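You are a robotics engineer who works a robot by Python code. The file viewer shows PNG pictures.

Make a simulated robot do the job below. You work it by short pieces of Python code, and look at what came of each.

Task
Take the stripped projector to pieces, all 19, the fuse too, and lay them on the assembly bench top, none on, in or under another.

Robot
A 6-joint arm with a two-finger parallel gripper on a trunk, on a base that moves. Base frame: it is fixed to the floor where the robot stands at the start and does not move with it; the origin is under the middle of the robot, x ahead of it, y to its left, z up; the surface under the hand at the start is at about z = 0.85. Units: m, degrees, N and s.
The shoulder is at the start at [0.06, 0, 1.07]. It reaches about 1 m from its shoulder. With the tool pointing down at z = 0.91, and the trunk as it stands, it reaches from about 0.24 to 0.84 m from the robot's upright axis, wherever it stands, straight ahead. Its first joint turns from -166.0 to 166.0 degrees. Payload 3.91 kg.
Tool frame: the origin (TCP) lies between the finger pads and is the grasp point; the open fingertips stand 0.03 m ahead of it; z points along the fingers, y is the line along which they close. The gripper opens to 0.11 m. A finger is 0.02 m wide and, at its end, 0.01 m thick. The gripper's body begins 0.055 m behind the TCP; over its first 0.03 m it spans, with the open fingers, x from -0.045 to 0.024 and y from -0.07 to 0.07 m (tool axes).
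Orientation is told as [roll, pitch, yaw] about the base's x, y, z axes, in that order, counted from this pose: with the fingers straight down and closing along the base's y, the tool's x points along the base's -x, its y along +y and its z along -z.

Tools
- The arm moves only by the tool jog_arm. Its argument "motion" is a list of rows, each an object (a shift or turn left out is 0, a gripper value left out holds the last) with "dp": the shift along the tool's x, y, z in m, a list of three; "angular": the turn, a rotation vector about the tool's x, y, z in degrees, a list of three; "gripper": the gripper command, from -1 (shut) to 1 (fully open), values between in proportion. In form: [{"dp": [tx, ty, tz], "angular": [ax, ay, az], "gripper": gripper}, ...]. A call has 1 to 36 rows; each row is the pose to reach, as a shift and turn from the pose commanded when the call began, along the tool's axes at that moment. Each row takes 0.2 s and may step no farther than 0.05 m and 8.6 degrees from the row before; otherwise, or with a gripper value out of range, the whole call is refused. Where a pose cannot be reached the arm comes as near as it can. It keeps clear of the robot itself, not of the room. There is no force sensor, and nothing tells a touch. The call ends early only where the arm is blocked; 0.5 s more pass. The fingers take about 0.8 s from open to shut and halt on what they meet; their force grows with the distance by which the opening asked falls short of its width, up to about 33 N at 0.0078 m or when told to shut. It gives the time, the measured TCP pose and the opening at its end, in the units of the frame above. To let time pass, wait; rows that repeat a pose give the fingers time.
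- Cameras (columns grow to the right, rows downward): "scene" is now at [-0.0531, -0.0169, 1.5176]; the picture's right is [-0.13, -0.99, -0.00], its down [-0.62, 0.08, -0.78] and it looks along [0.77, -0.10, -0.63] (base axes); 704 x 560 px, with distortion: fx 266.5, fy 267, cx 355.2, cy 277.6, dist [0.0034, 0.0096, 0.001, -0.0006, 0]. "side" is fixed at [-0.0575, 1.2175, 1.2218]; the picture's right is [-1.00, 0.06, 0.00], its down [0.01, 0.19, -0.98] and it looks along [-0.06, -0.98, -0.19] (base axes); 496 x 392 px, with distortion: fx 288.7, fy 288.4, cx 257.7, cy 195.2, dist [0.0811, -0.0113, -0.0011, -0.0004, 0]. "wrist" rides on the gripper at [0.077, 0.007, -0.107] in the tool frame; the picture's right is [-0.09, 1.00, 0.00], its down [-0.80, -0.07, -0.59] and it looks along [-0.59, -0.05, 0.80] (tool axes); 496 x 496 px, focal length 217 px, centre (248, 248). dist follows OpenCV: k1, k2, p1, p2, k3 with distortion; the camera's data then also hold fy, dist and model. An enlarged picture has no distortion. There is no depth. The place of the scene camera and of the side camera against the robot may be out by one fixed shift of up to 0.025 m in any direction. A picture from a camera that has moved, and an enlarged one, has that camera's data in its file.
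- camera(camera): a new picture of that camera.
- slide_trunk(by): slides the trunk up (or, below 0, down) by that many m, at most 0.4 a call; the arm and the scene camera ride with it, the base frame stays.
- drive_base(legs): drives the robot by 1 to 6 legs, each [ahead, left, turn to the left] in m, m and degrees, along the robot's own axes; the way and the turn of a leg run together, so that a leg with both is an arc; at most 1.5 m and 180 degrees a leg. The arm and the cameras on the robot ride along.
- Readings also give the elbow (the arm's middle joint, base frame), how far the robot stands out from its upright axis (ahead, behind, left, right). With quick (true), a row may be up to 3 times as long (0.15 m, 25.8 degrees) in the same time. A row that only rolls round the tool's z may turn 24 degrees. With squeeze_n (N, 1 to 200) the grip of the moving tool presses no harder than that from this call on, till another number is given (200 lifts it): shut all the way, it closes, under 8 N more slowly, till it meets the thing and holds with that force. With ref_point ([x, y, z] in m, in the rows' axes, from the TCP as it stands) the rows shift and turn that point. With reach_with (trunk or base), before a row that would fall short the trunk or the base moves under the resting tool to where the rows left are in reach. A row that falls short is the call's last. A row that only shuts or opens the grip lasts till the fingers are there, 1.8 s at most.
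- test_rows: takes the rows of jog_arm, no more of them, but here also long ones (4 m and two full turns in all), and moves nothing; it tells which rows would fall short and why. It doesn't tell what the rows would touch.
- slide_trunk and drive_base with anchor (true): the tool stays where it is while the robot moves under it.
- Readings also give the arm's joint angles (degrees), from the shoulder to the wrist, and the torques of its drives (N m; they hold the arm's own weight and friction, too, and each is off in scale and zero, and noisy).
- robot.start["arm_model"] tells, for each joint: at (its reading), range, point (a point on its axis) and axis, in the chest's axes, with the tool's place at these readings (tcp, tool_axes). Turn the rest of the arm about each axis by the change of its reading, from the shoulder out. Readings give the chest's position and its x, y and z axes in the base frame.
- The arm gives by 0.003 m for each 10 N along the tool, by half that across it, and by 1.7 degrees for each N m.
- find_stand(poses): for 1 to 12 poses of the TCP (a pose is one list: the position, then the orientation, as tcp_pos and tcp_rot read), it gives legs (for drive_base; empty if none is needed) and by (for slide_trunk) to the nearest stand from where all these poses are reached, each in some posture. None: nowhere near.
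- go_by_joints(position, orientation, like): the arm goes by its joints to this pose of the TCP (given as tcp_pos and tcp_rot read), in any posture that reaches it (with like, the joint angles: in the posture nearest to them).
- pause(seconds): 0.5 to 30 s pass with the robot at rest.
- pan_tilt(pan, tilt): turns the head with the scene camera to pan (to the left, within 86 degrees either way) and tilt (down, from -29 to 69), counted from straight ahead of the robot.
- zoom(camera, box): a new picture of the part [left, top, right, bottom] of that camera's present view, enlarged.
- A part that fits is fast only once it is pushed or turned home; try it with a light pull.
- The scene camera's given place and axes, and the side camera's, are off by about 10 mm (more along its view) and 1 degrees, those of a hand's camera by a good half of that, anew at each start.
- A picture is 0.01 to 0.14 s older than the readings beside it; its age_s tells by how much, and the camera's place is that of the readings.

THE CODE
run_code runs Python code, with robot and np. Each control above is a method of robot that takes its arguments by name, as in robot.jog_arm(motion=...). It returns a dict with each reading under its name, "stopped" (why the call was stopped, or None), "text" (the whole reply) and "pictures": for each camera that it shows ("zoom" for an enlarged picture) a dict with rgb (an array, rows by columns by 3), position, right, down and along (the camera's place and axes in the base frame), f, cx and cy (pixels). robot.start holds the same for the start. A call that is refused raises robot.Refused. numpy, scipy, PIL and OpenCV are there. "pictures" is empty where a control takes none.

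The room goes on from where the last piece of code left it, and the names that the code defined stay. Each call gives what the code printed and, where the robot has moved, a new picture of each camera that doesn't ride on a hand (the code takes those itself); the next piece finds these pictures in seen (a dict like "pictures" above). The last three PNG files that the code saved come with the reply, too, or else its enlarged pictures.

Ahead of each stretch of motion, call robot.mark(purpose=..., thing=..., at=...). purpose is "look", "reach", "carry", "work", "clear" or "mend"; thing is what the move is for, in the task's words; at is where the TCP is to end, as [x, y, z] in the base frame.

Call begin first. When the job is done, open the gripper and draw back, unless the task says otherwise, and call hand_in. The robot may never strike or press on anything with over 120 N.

Request:
begin()

```text
The code runs in /workdir/runs/start0.
time_s: 0.0
tcp_pos: [0.3678, -0.3267, 1.0967]
tcp_rot: [0.0, -0.1, -0.1]
grip_width: 0.1102
joint angles: [38.4, 23.8, 0.0, 88.1, 0.0, 68.1, -38.5]
joint torques: [1.16, -15.33, 0.4, -7.75, -0.94, 0.0, 0.09]
elbow: [0.1611, -0.0783, 1.4813]
trunk travel left (down, up): [-0.485, 0.055]
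robot x, y, heading: [-0.0004, -0.0017, -0.1]
stands out: [0.463, 0.28, 0.28, 0.398]
chest position: [0.0006, -0.001, 1.0704]
chest axes: [[1.0, 0.0, -0.0005], [0.0, 1.0, 0.0009], [0.0005, -0.0009, 1.0]]
head pan, tilt: [-7.6, 38.7]
at 0 s; pictures: scene, side
```

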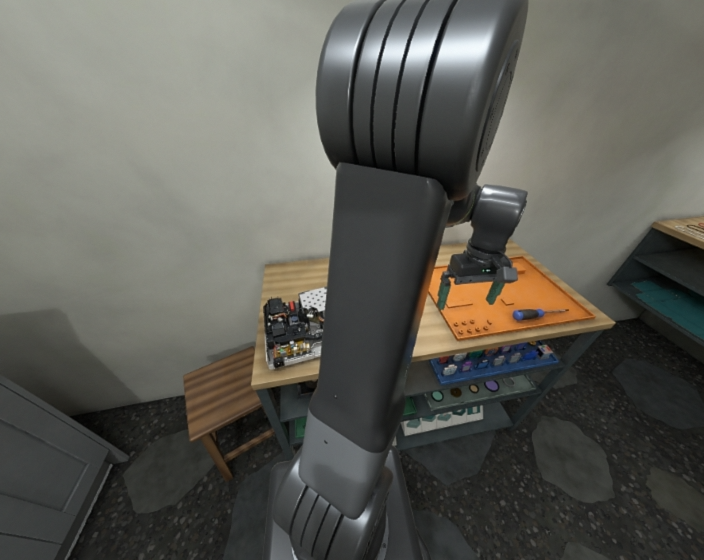

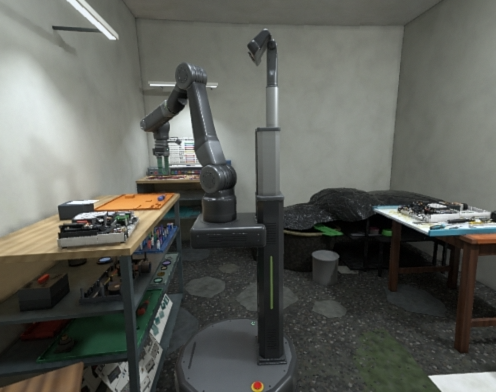

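```python
print({k:v for k,v in robot.start.items() if k not in ('pictures',)})
r=robot.zoom(camera='scene',box=[240,250,380,390])
r=robot.zoom(camera='side',box=[40,170,200,270])
r=robot.camera(camera='wrist')
from PIL import Image
Image.fromarray(r['pictures']['wrist']['rgb']).save('w.png')
print({k:v for k,v in r['pictures']['wrist'].items() if k!='rgb'})
```

```text
{'stopped': None, 'text': 'time_s: 0.0\ntcp_pos: [0.3678, -0.3267, 1.0967]\ntcp_rot: [0.0, -0.1, -0.1]\ngrip_width: 0.1102\njoint angles: [38.4, 23.8, 0.0, 88.1, 0.0, 68.1, -38.5]\njoint torques: [1.16, -15.33, 0.4, -7.75, -0.94, 0.0, 0.09]\nelbow: [0.1611, -0.0783, 1.4813]\ntrunk travel left (down, up): [-0.485, 0.055]\nrobot x, y, heading: [-0.0004, -0.0017, -0.1]\nstands out: [0.463, 0.28, 0.28, 0.398]\nchest position: [0.0006, -0.001, 1.0704]\nchest axes: [[1.0, 0.0, -0.0005], [0.0, 1.0, 0.0009], [0.0005, -0.0009, 1.0]]\nhead pan, tilt: [-7.6, 38.7]', 'time_s': 0.0, 'tcp_pos': [0.3678, -0.3267, 1.0967], 'tcp_rot': [0.0, -0.1, -0.1], 'grip_width': 0.1102, 'joint angles': [38.4, 23.8, 0.0, 88.1, 0.0, 68.1, -38.5], 'joint torques': [1.16, -15.33, 0.4, -7.75, -0.94, 0.0, 0.09], 'elbow': [0.1611, -0.0783, 1.4813], 'trunk travel left (down, up)': [-0.485, 0.055], 'robot x, y, heading': [-0.0004, -0.0017, -0.1], 'stands out': [0.463, 0.28, 0.28, 0.398], 'chest position': [0.0006, -0.001, 1.0704], 'chest axes': [[1.0, 0.0, -0.0005], [0.0, 1.0, 0.0009], [0.0005, -0.0009, 1.0]], 'head pan, tilt': [-7.6, 38.7], 'arm_model': {'at': [38.45, 23.83, 0.0, 88.09, 0.0, 68.07, -38.45], 'range': [[-164.0, 164.0], [-84.0, 118.0], [0.0, 0.0], [2.0, 152.0], [-164.0, 164.0], [-115.0, 115.0], [-172.0, 172.0]], 'point': [[0.0595, 0.0008, -0.1799], [0.0595, 0.001, 0.0001], [0.1002, -0.0313, 0.1182], [0.1595, -0.0782, 0.4138],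 [0.2286, -0.1331, 0.3245], [0.366, -0.3254, 0.2334], [0.3661, -0.3255, 0.1634]], 'axis': [[0.0005, -0.0009, -1.0], [0.6218, 0.7832, -0.0004], [0.0, 0.0, 0.0], [0.6218, 0.7832, -0.0004], [0.7267, -0.5772, -0.3725], [0.6218, 0.7832, -0.0005], [0.0005, -0.001, -1.0]], 'slides': [False, False, False, False, False, False, False], 'tcp': [0.3661, -0.3256, 0.0284], 'tool_axes': [[-1.0, -0.0001, -0.0005], [-0.0001, 1.0, -0.001], [0.0005, -0.001, -1.0]]}}
{'position': array([ 0.2882, -0.32  ,  1.2032]), 'right': array([0.0877, 0.9961, 0.0012]), 'down': array([ 0.8012, -0.0713,  0.5941]), 'along': array([ 0.592 , -0.0512, -0.8043]), 'f': 217.0, 'cx': 248.0, 'cy': 248.0, 'age_s': 0.035}
at 0 s; pictures: w.png
```

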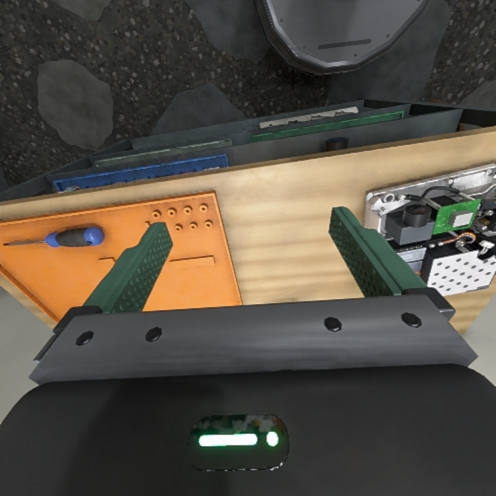

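```python
r1=robot.zoom(camera='scene',box=[250,265,360,375])
r2=robot.zoom(camera='side',box=[45,185,155,260])
r3=robot.zoom(camera='wrist',box=[350,160,496,306])
for r in (r1,r2,r3):
    p=r['pictures']['zoom']; print(p['rgb'].shape,{k:v for k,v in p.items() if k!='rgb'})
```

```text
(563, 704, 3) {'position': array([-0.0531, -0.0169,  1.5176]), 'right': array([-1.323e-01, -9.912e-01, -8.000e-04]), 'down': array([-0.6204,  0.0835, -0.7799]), 'along': array([ 0.7731, -0.1027, -0.6259]), 'f': 1368.2, 'cx': 609.3, 'cy': 64.6, 'age_s': 0.036}
(388, 496, 3) {'position': array([-0.0575,  1.2175,  1.2218]), 'right': array([-0.9981,  0.0618,  0.    ]), 'down': array([ 0.0115,  0.1851, -0.9827]), 'along': array([-0.0608, -0.9808, -0.1855]), 'f': 1384.8, 'cx': 982.0, 'cy': 64.4, 'age_s': 0.086}
(496, 496, 3) {'position': array([ 0.2882, -0.32  ,  1.2032]), 'right': array([0.0877, 0.9961, 0.0012]), 'down': array([ 0.8012, -0.0713,  0.5941]), 'along': array([ 0.592 , -0.0512, -0.8043]), 'f': 737.3, 'cx': -346.5, 'cy': 299.0, 'age_s': 0.035}
at 0 s; pictures: 005_zoom.png, 006_zoom.png, 007_zoom.png
```

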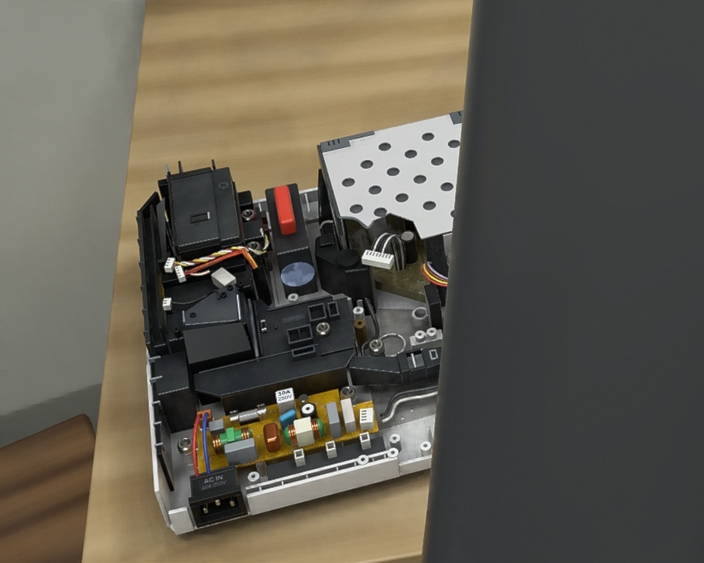

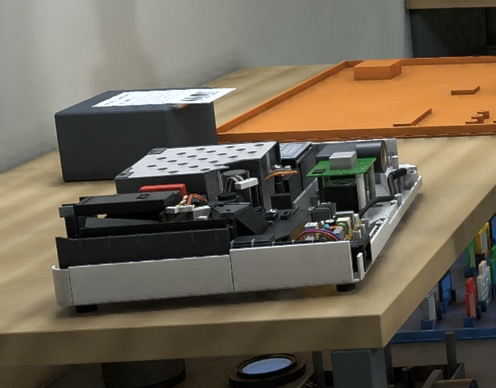

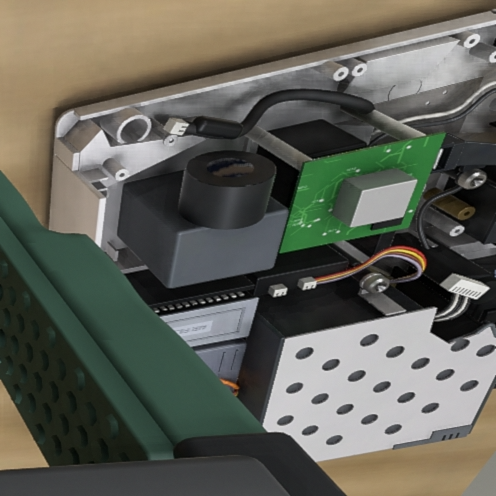

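```python
import cv2, time
from PIL import Image, ImageDraw
def save(a,name):
    Image.fromarray(a).save(name)
def Z(cam,box):
    return robot.zoom(camera=cam,box=[float(b) for b in box])['pictures']['zoom']
a=Z('scene',[410,230,630,370]); save(a['rgb'],'a.png')
b=Z('scene',[255,285,335,375]); save(cv2.resize(b['rgb'],None,fx=1.6,fy=1.6,interpolation=cv2.INTER_CUBIC),'b.png'); print(b['rgb'].shape,b['f'])
c=Z('side',[0,160,200,300]); save(cv2.resize(c['rgb'],None,fx=2,fy=2,interpolation=cv2.INTER_CUBIC),'c.png')
```

```text
(563, 704, 3) 1674.6
at 0 s; pictures: a.png, b.png, c.png
```

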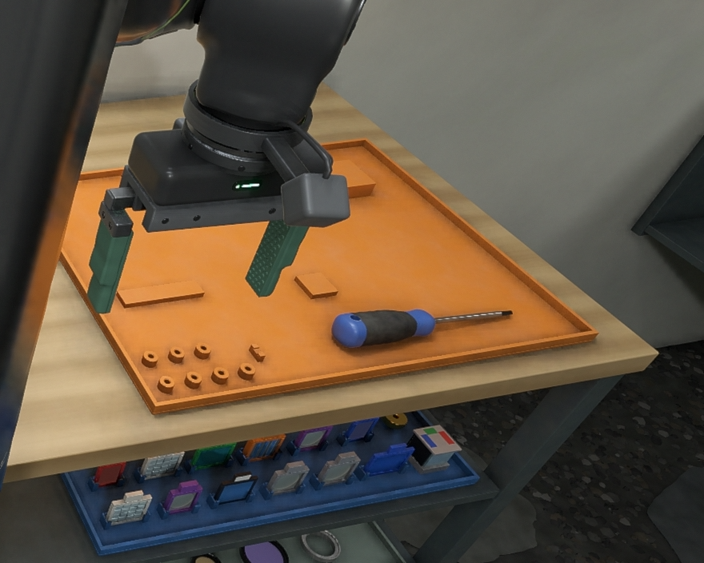

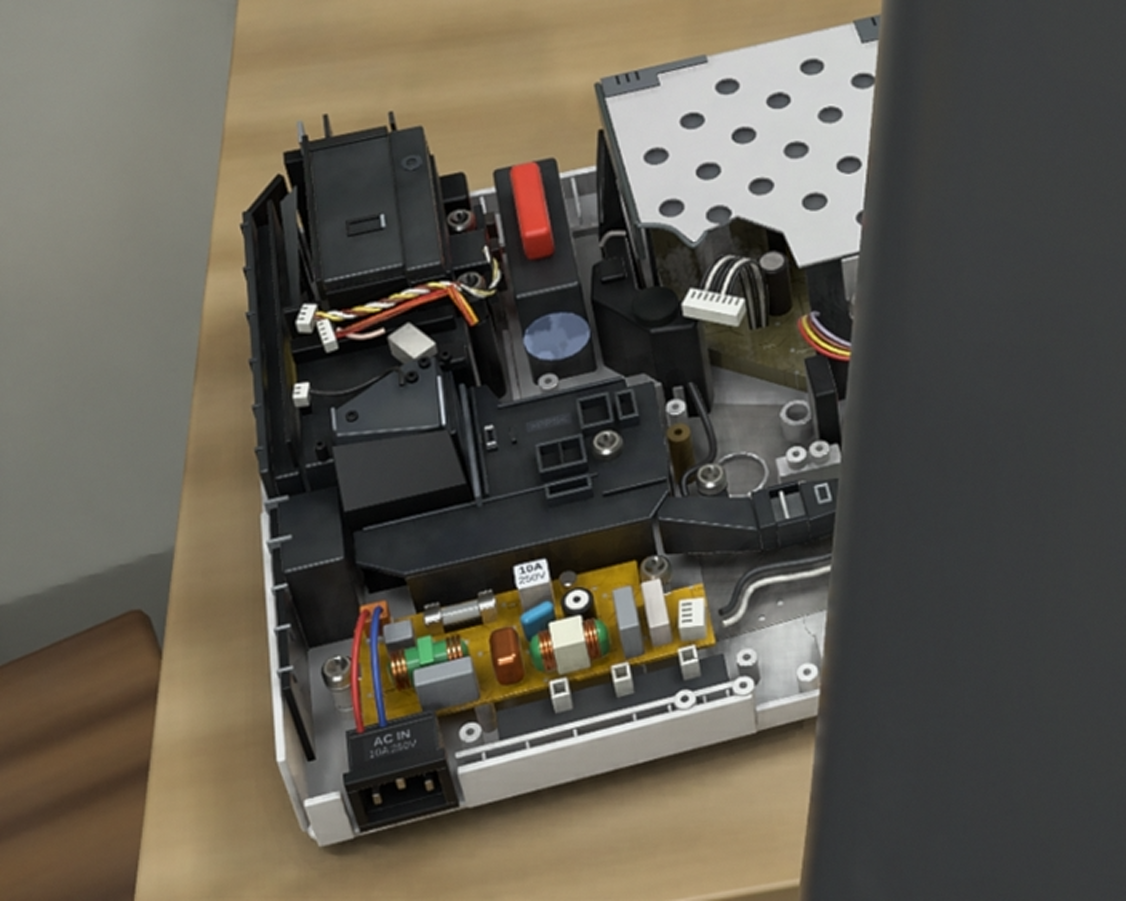

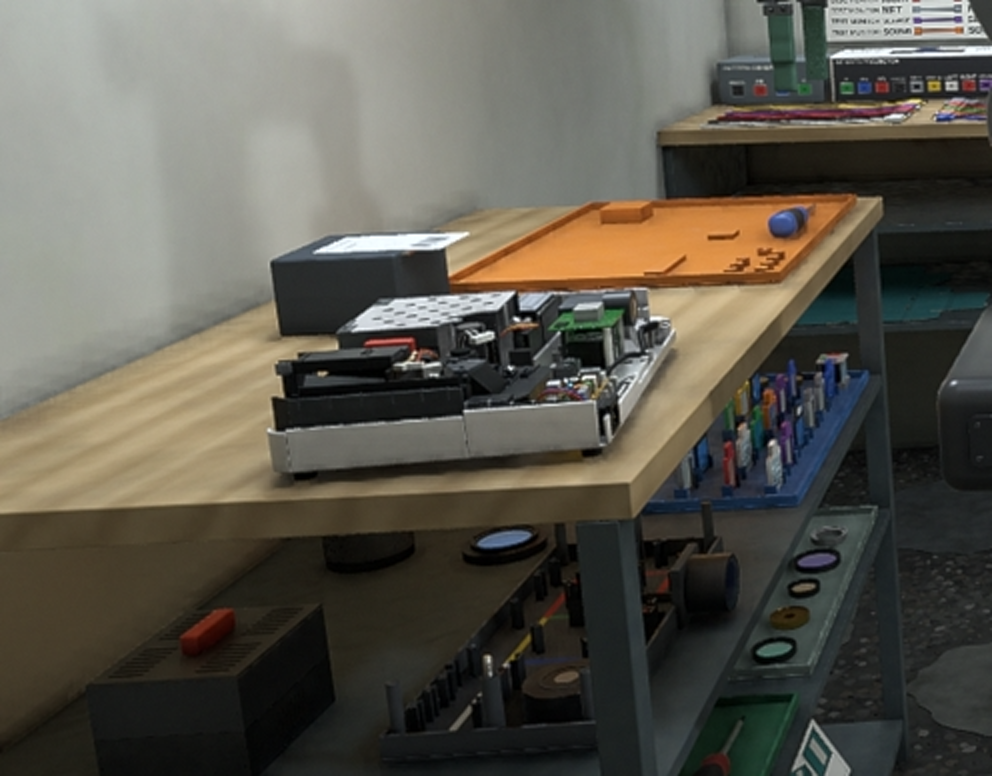

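```python
from scipy.spatial.transform import Rotation as Rot
np.set_printoptions(precision=4,suppress=True)
def C(cam):
    return robot.camera(camera=cam)['pictures'][cam]
def ray(p,u,v):
    fy=p.get('fy',p['f'])
    if 'dist' in p and p['dist'] is not None:
        K=np.array([[p['f'],0,p['cx']],[0,fy,p['cy']],[0,0,1.]])
        x,y=cv2.undistortPoints(np.array([[[u,v]]],float),K,np.array(p['dist'],float))[0,0]
    else:
        x=(u-p['cx'])/p['f']; y=(v-p['cy'])/fy
    d=np.array(p['along'])+x*np.array(p['right'])+y*np.array(p['down'])
    return np.array(p['position'],float),d/np.linalg.norm(d)
def onz(p,u,v,z):
    o,d=ray(p,u,v); return o+d*(z-o[2])/d[2]
def proj(p,X):
    X=np.atleast_2d(np.array(X,float))-np.array(p['position'])
    c=np.stack([X@np.array(p['right']),X@np.array(p['down']),X@np.array(p['along'])],1)
    fy=p.get('fy',p['f'])
    if 'dist' in p and p['dist'] is not None:
        K=np.array([[p['f'],0,p['cx']],[0,fy,p['cy']],[0,0,1.]])
        return cv2.projectPoints(c,np.zeros(3),np.zeros(3),K,np.array(p['dist'],float))[0][:,0]
    return np.stack([p['cx']+p['f']*c[:,0]/c[:,2],p['cy']+fy*c[:,1]/c[:,2]],1)
def tri(obs):
    A=np.zeros((3,3));b=np.zeros(3);R=[]
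    for p,u,v in obs:
        o,d=ray(p,u,v); M=np.eye(3)-np.outer(d,d); A+=M;b+=M@o;R.append((o,M))
    X=np.linalg.solve(A,b)
    return X,[round(float(np.linalg.norm(M@(X-o))),4) for o,M in R]
S0=C('scene'); D0=C('side'); W0=C('wrist')
print({k:v for k,v in S0.items() if k!='rgb'})
for n,uv in dict(fl=(252,385),fr=(614,324),bl=(265,265),br=(513,240),tray_fl=(459,340),tray_fr=(595,319),tray_br=(524,256),proj_fl=(268,370)).items():
    print(n,onz(S0,*uv,0.85))
print(tri([(S0,252,385),(D0,129,255)]), tri([(S0,614,324),(D0,180,195)]))
print(tri([(a,157,405),(W0,215,192)]))
save(cv2.resize(W0['rgb'],None,fx=2,fy=2,interpolation=cv2.INTER_CUBIC)[::-1,::-1].copy(),'a.png')
d=Z('side',[50,190,105,225]); save(cv2.resize(d['rgb'],None,fx=2,fy=2,interpolation=cv2.INTER_CUBIC),'b.png')
e=Z('wrist',[0,170,250,330]); save(cv2.resize(e['rgb'],None,fx=2,fy=2,interpolation=cv2.INTER_CUBIC)[::-1,::-1].copy(),'c.png')
```

```text
{'position': array([-0.0531, -0.0169,  1.5176]), 'right': array([-0.1323, -0.9912, -0.0008]), 'down': array([-0.6204,  0.0835, -0.7799]), 'along': array([ 0.7731, -0.1027, -0.6259]), 'f': 266.5, 'cx': 355.2, 'cy': 277.6, 'fy': 267.0, 'dist': array([ 0.0034,  0.0096,  0.001 , -0.0006,  0.    ]), 'model': 'radial', 'age_s': 0.036}
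fl [0.3565 0.206  0.85  ]
fr [ 0.4212 -0.9313  0.85  ]
bl [0.9075 0.2422 0.85  ]
br [ 0.9582 -0.9227  0.85  ]
tray_fl [ 0.4235 -0.4043  0.85  ]
tray_fr [ 0.4482 -0.8894  0.85  ]
tray_br [ 0.8239 -0.8898  0.85  ]
proj_fl [0.3962 0.1693 0.85  ]
(array([0.3505, 0.2084, 0.8287]), [0.0164, 0.0164]) (array([ 0.4083, -0.9441,  0.8314]), [0.0215, 0.0215])
(array([ 0.4091, -0.3837,  0.884 ]), [0.0037, 0.0037])
at 0 s; pictures: a.png, b.png, c.png
```

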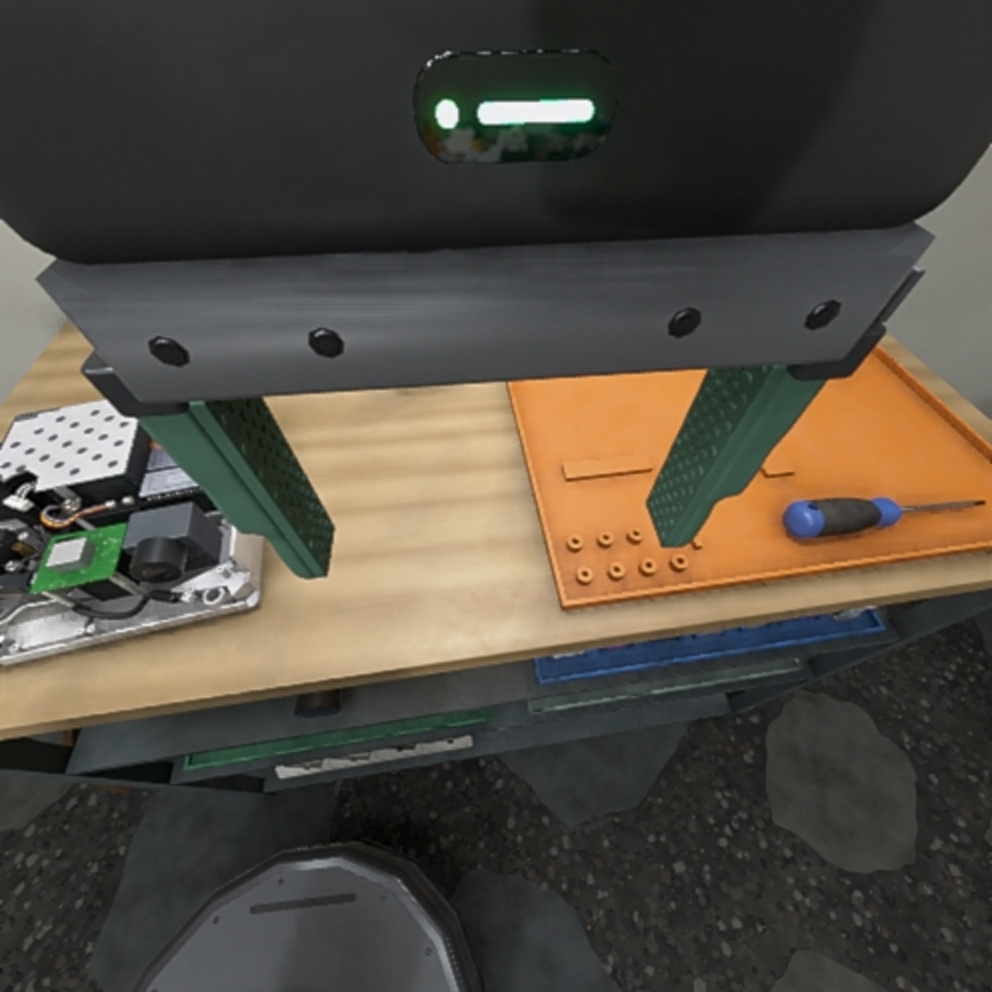

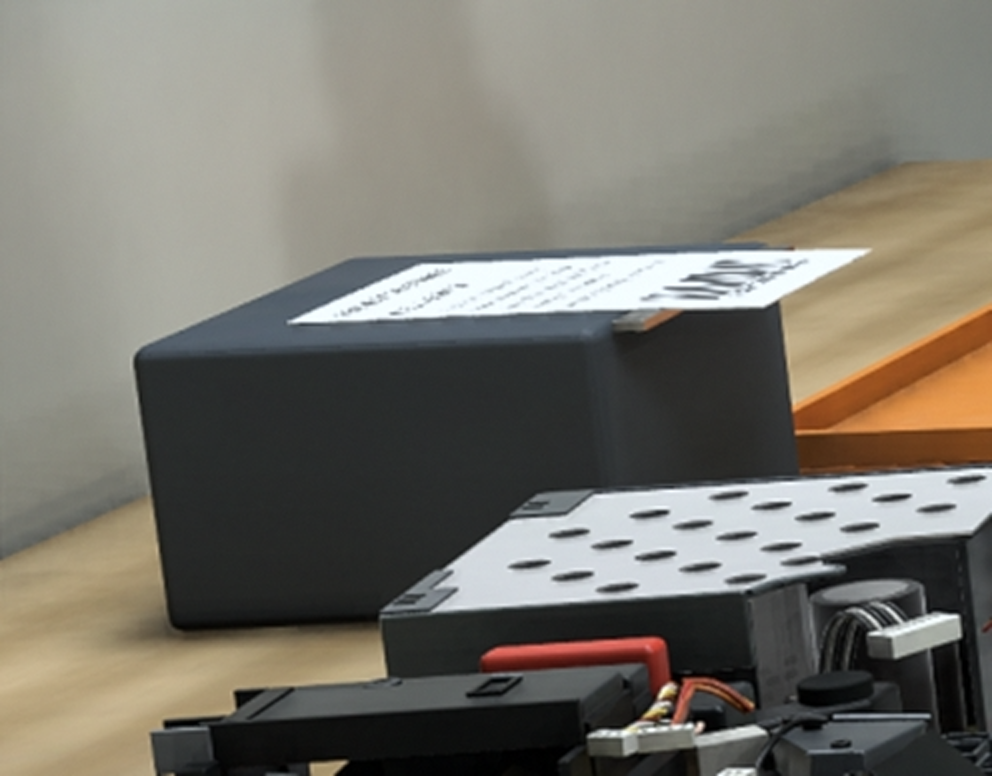

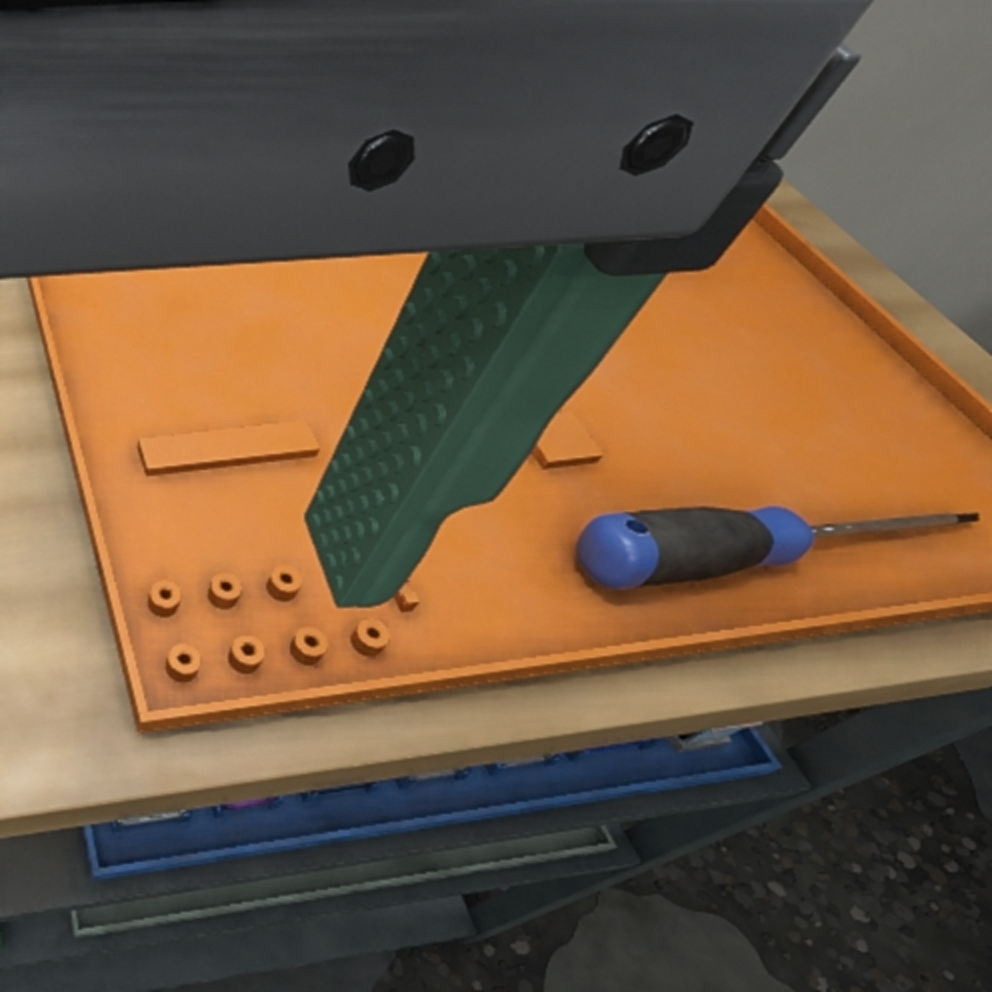

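```python
import pickle
R0=np.diag([-1.,1,-1])
def RPY(r,p,y): return Rot.from_euler('xyz',[r,p,y],degrees=True).as_matrix()@R0
def toRPY(R): return Rot.from_matrix(R@R0.T).as_euler('xyz',degrees=True)
class St: pass
st=St(); st.p=np.array(robot.start['tcp_pos']); st.R=RPY(*robot.start['tcp_rot']); st.g=1.0; st.last=robot.start
def g_of(w): return float(np.clip(w/0.11*2-1,-1,1))
def show(r):
    print('t',r['time_s'],'pos',r['tcp_pos'],'rot',r['tcp_rot'],'w',r['grip_width'],'stop',r['stopped'],'\n  err mm',np.round((np.array(r['tcp_pos'])-st.p)*1000,1),'J',r['joint angles'],'T',r['joint torques'])
def plan(wps,v=0.04,w=7.5):
    # wps: list of (pos,R,grip[,v]) ; returns absolute rows
    out=[];p=st.p.copy();R=st.R.copy();g=st.g
    for wp in wps:
        P=p if wp[0] is None else np.array(wp[0],float); Q=R if wp[1] is None else wp[1]; G=g if wp[2] is None else wp[2]
        vv=wp[3] if len(wp)>3 else v
        rv=Rot.from_matrix(R.T@Q).as_rotvec(); ang=np.degrees(np.linalg.norm(rv))
        pure=np.linalg.norm(P-p)<1e-6 and np.linalg.norm(rv[:2])<1e-6
        n=max(1,int(np.ceil(np.linalg.norm(P-p)/vv-1e-6)),int(np.ceil(ang/(22 if pure else w)-1e-6)))
        for i in range(1,n+1):
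            s=i/n; out.append((p+(P-p)*s,R@Rot.from_rotvec(rv*s).as_matrix(),g+(G-g)*s))
        p,R,g=P,Q,G
    return out
def rel(rows):
    return [dict(dp=[float(x) for x in st.R.T@(P-st.p)],angular=[float(x) for x in Rot.from_matrix(st.R.T@Q).as_rotvec(degrees=True)],gripper=float(np.clip(G,-1,1))) for P,Q,G in rows]
def run(rows,quiet=False,**kw):
    for i in range(0,len(rows),36):
        ch=rows[i:i+36]
        r=robot.jog_arm(motion=rel(ch),**kw); st.last=r
        st.p,st.R,st.g=ch[-1][0].copy(),ch[-1][1].copy(),ch[-1][2]
        if r['stopped']:
            show(r); print(r['text']); st.p=np.array(r['tcp_pos']); st.R=RPY(*r['tcp_rot']); return r
    if not quiet: show(r)
    return r
def go(wps,v=0.04,w=7.5,**kw): return run(plan(wps,v,w),**kw)
def mosaic(cam,box,s):
    W,H={'wrist':(496,496),'scene':(704,563),'side':(496,388)}[cam]
    l,t,rr,b=box; tw,th=W/s,H/s
    nx=int(np.ceil((rr-l)/tw*1.02-0.021)); ny=int(np.ceil((b-t)/th*1.02-0.021))
    xs=np.linspace(l,rr-tw,nx) if nx>1 else [l]; ys=np.linspace(t,b-th,ny) if ny>1 else [t]
    tiles=[Z(cam,[x,y,x+tw,y+th]) for y in ys for x in xs]
    f=np.mean([p['f'] for p in tiles])
    x0=min(-p['cx']/p['f'] for p in tiles);y0=min(-p['cy']/p['f'] for p in tiles)
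    x1=max((p['rgb'].shape[1]-p['cx'])/p['f'] for p in tiles);y1=max((p['rgb'].shape[0]-p['cy'])/p['f'] for p in tiles)
    Wd,Hd=int((x1-x0)*f),int((y1-y0)*f); cx,cy=-x0*f,-y0*f
    img=np.zeros((Hd,Wd,3),np.uint8)
    for p in tiles:
        k=f/p['f']; M=np.array([[k,0,cx-k*p['cx']],[0,k,cy-k*p['cy']]])
        im=cv2.warpAffine(p['rgb'],M,(Wd,Hd),flags=cv2.INTER_CUBIC,borderMode=cv2.BORDER_REPLICATE)
        m=cv2.warpAffine(np.ones(p['rgb'].shape[:2],np.uint8),M,(Wd,Hd),flags=cv2.INTER_NEAREST)>0
        img[m]=im[m]
    q=dict(tiles[0]); q.update(rgb=img,f=f,cx=cx,cy=cy); return q
def flip(p):
    q=dict(p); H,W=p['rgb'].shape[:2]
    q.update(rgb=p['rgb'][::-1,::-1].copy(),right=-np.array(p['right']),down=-np.array(p['down']),cx=W-1-p['cx'],cy=H-1-p['cy']); return q
V={}
robot.mark(purpose='look',thing='stripped projector',at=[0.53,-0.13,1.05])
r=go([([0.53,-0.13,1.05],RPY(0,0,0),1)])
V['w1']=mosaic('wrist',[0,0,496,330],4); V['w1']['tcp']=(r['tcp_pos'],r['tcp_rot'])
print(V['w1']['rgb'].shape,{k:v for k,v in V['w1'].items() if k!='rgb'})
save(flip(V['w1'])['rgb'],'a.png')
```

```text
t 2.4 pos [0.5273, -0.1308, 1.0497] rot [0.1, 0.0, -0.1] w 0.1102 stop None 
  err mm [-2.7 -0.8 -0.3] J [7.8, 31.4, 0.0, 85.4, 0.0, 63.2, -7.8] T [1.37, -18.17, 0.24, -7.24, -0.82, 0.06, -0.01]
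(1320, 1984, 3) {'position': array([ 0.4499, -0.1237,  1.1562]), 'right': array([0.0881, 0.9961, 0.0021]), 'down': array([ 0.8022, -0.0722,  0.5926]), 'along': array([ 0.5905, -0.0505, -0.8055]), 'f': np.float64(868.1000000000001), 'cx': np.float64(992.0000000000001), 'cy': np.float64(992.0000000000001), 'age_s': 0.029, 'tcp': ([0.5273, -0.1308, 1.0497], [0.1, 0.0, -0.1])}
at 2 s; pictures: scene, side, a.png
```

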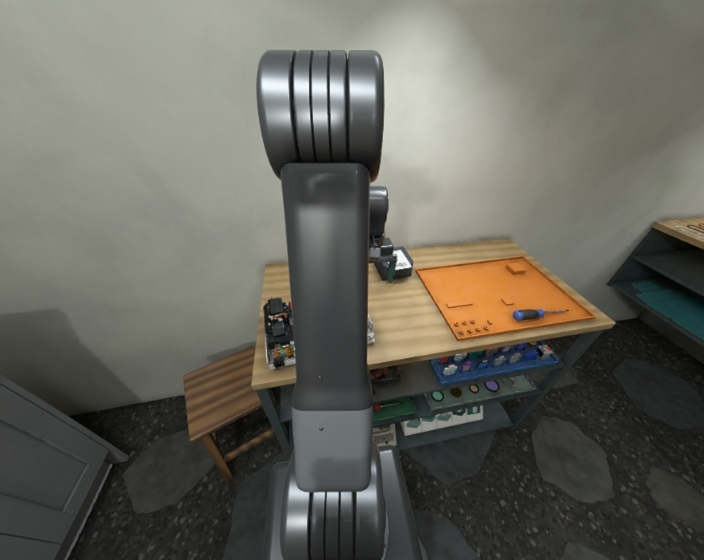

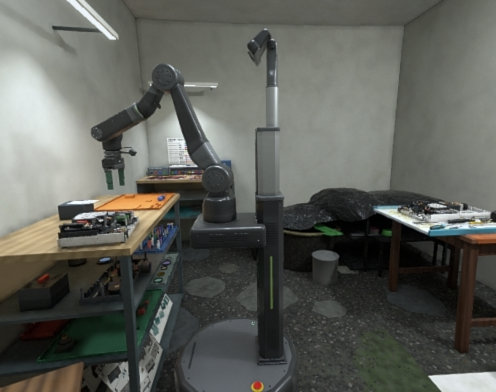

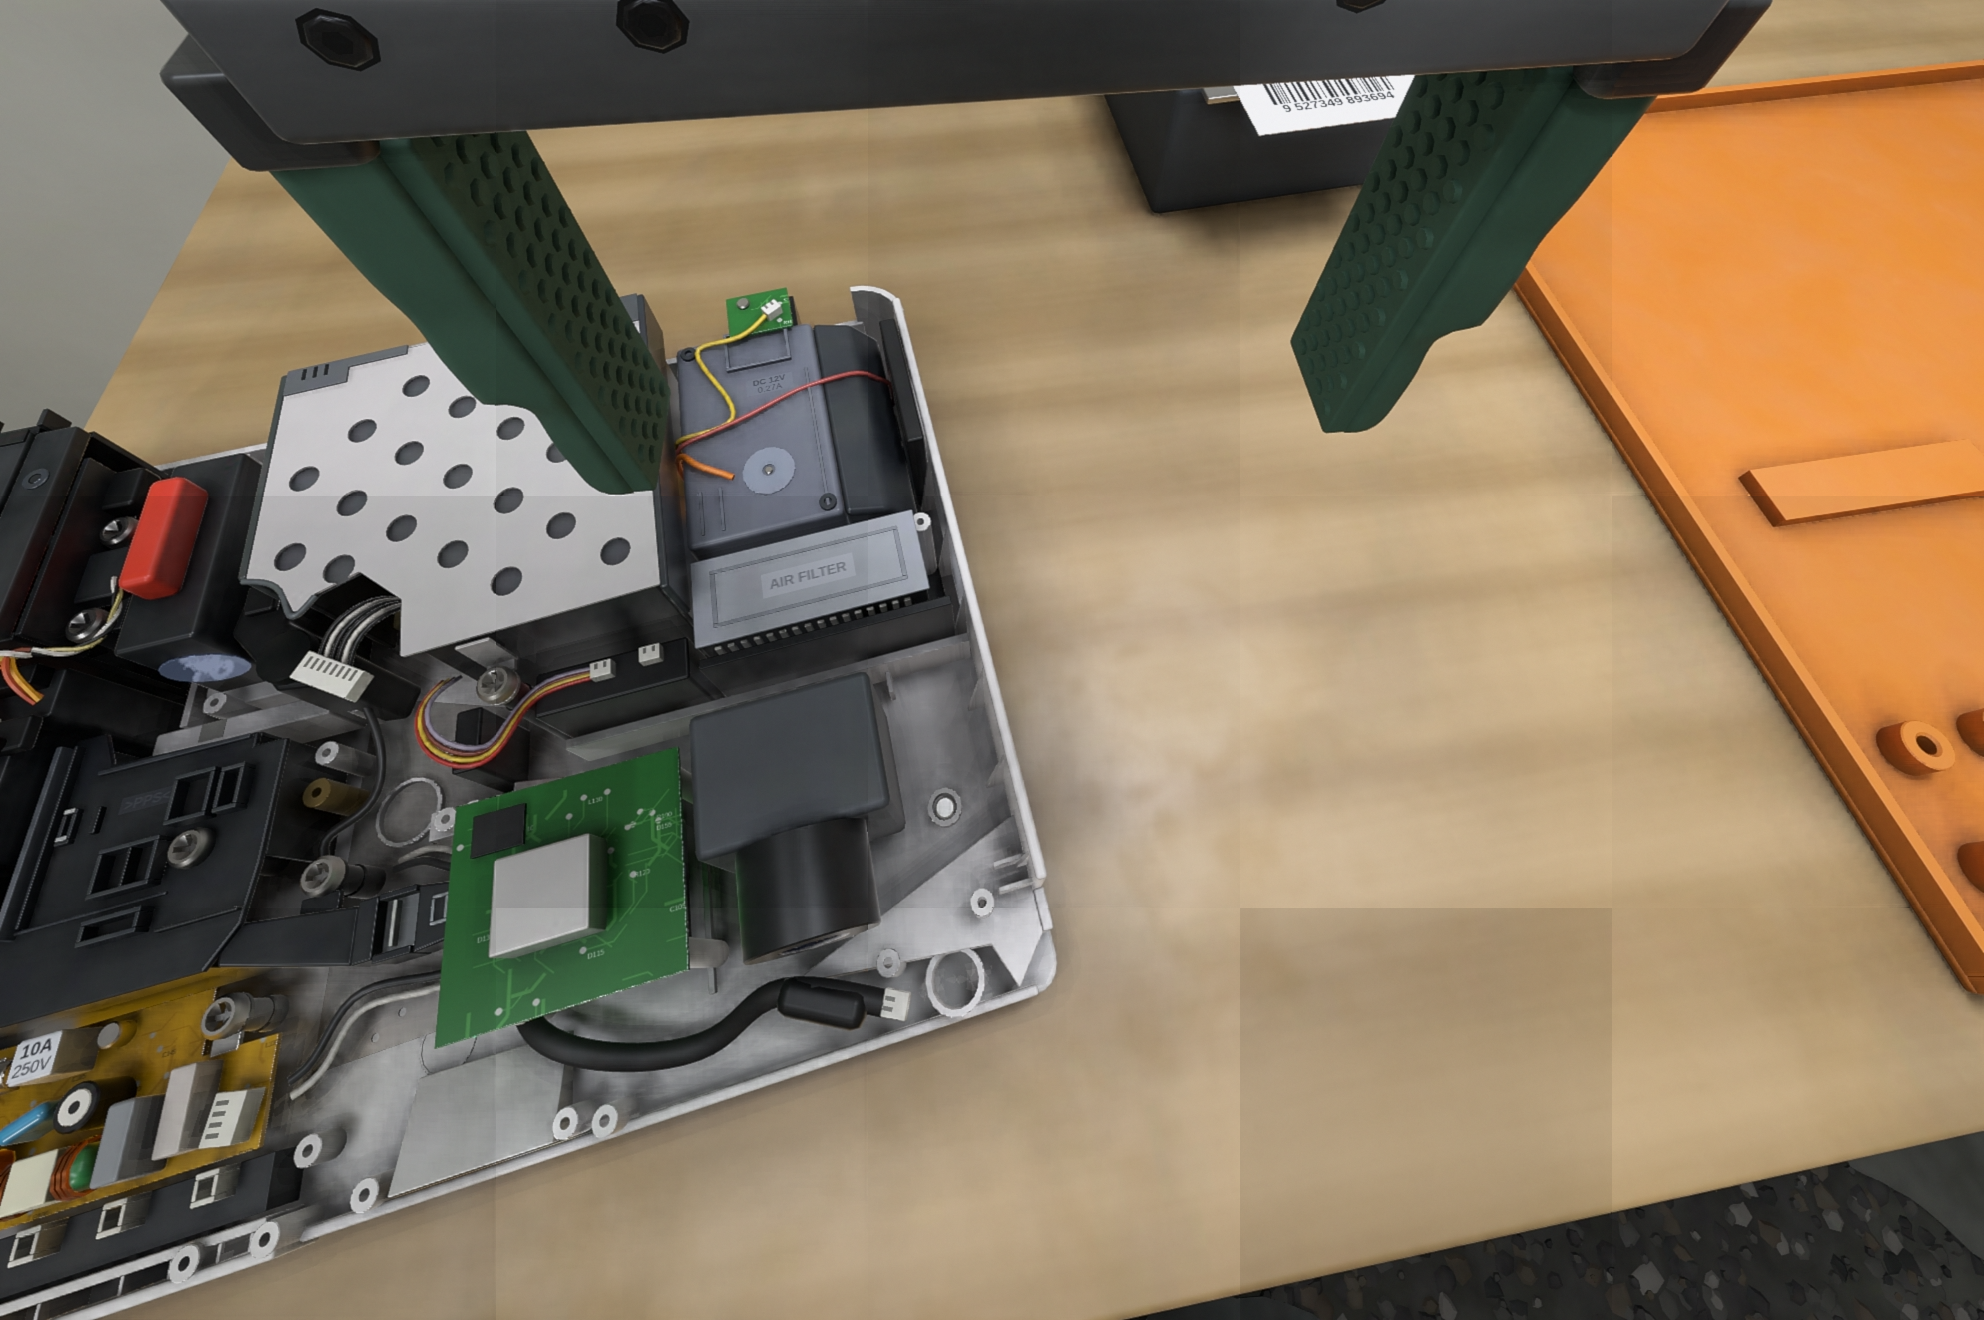

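```python
def snap(name,s=4,box=(0,0,496,330)):
    p=mosaic('wrist',list(box),s); p['tcp']=(st.last['tcp_pos'],st.last['tcp_rot']); p['w']=st.last['grip_width']; p['cmd']=(st.p.copy(),st.R.copy())
    p=flip(p); V[name]=p; return p
V['w1']=flip(V['w1'])
lab=Z('scene',[365,235,425,290]); save(lab['rgb'],'c.png')
robot.mark(purpose='look',thing='stripped projector',at=[0.53,0.11,1.05])
r=go([([0.53,-0.01,1.05],RPY(0,0,0),1)])
save(snap('w2')['rgb'],'a.png')
r=go([([0.53,0.11,1.05],RPY(0,0,0),1)])
save(snap('w3')['rgb'],'b.png')
```

```text
t 3.4 pos [0.5284, -0.01, 1.051] rot [-0.1, 0.0, -0.1] w 0.1102 stop None 
  err mm [-1.6 -0.   1. ] J [-6.8, 29.5, 0.0, 88.4, -0.1, 62.1, 6.9] T [0.54, -17.67, 0.15, -7.67, -0.86, 0.0, 0.06]
t 4.5 pos [0.5283, 0.1106, 1.0508] rot [0.0, 0.0, -0.1] w 0.1102 stop None 
  err mm [-1.7  0.6  0.8] J [-21.0, 30.9, 0.0, 86.1, 0.0, 63.0, 21.0] T [1.05, -18.21, 0.18, -6.9, -0.82, -0.03, -0.02]
at 5 s; pictures: scene, side, c.png, a.png, b.png
```

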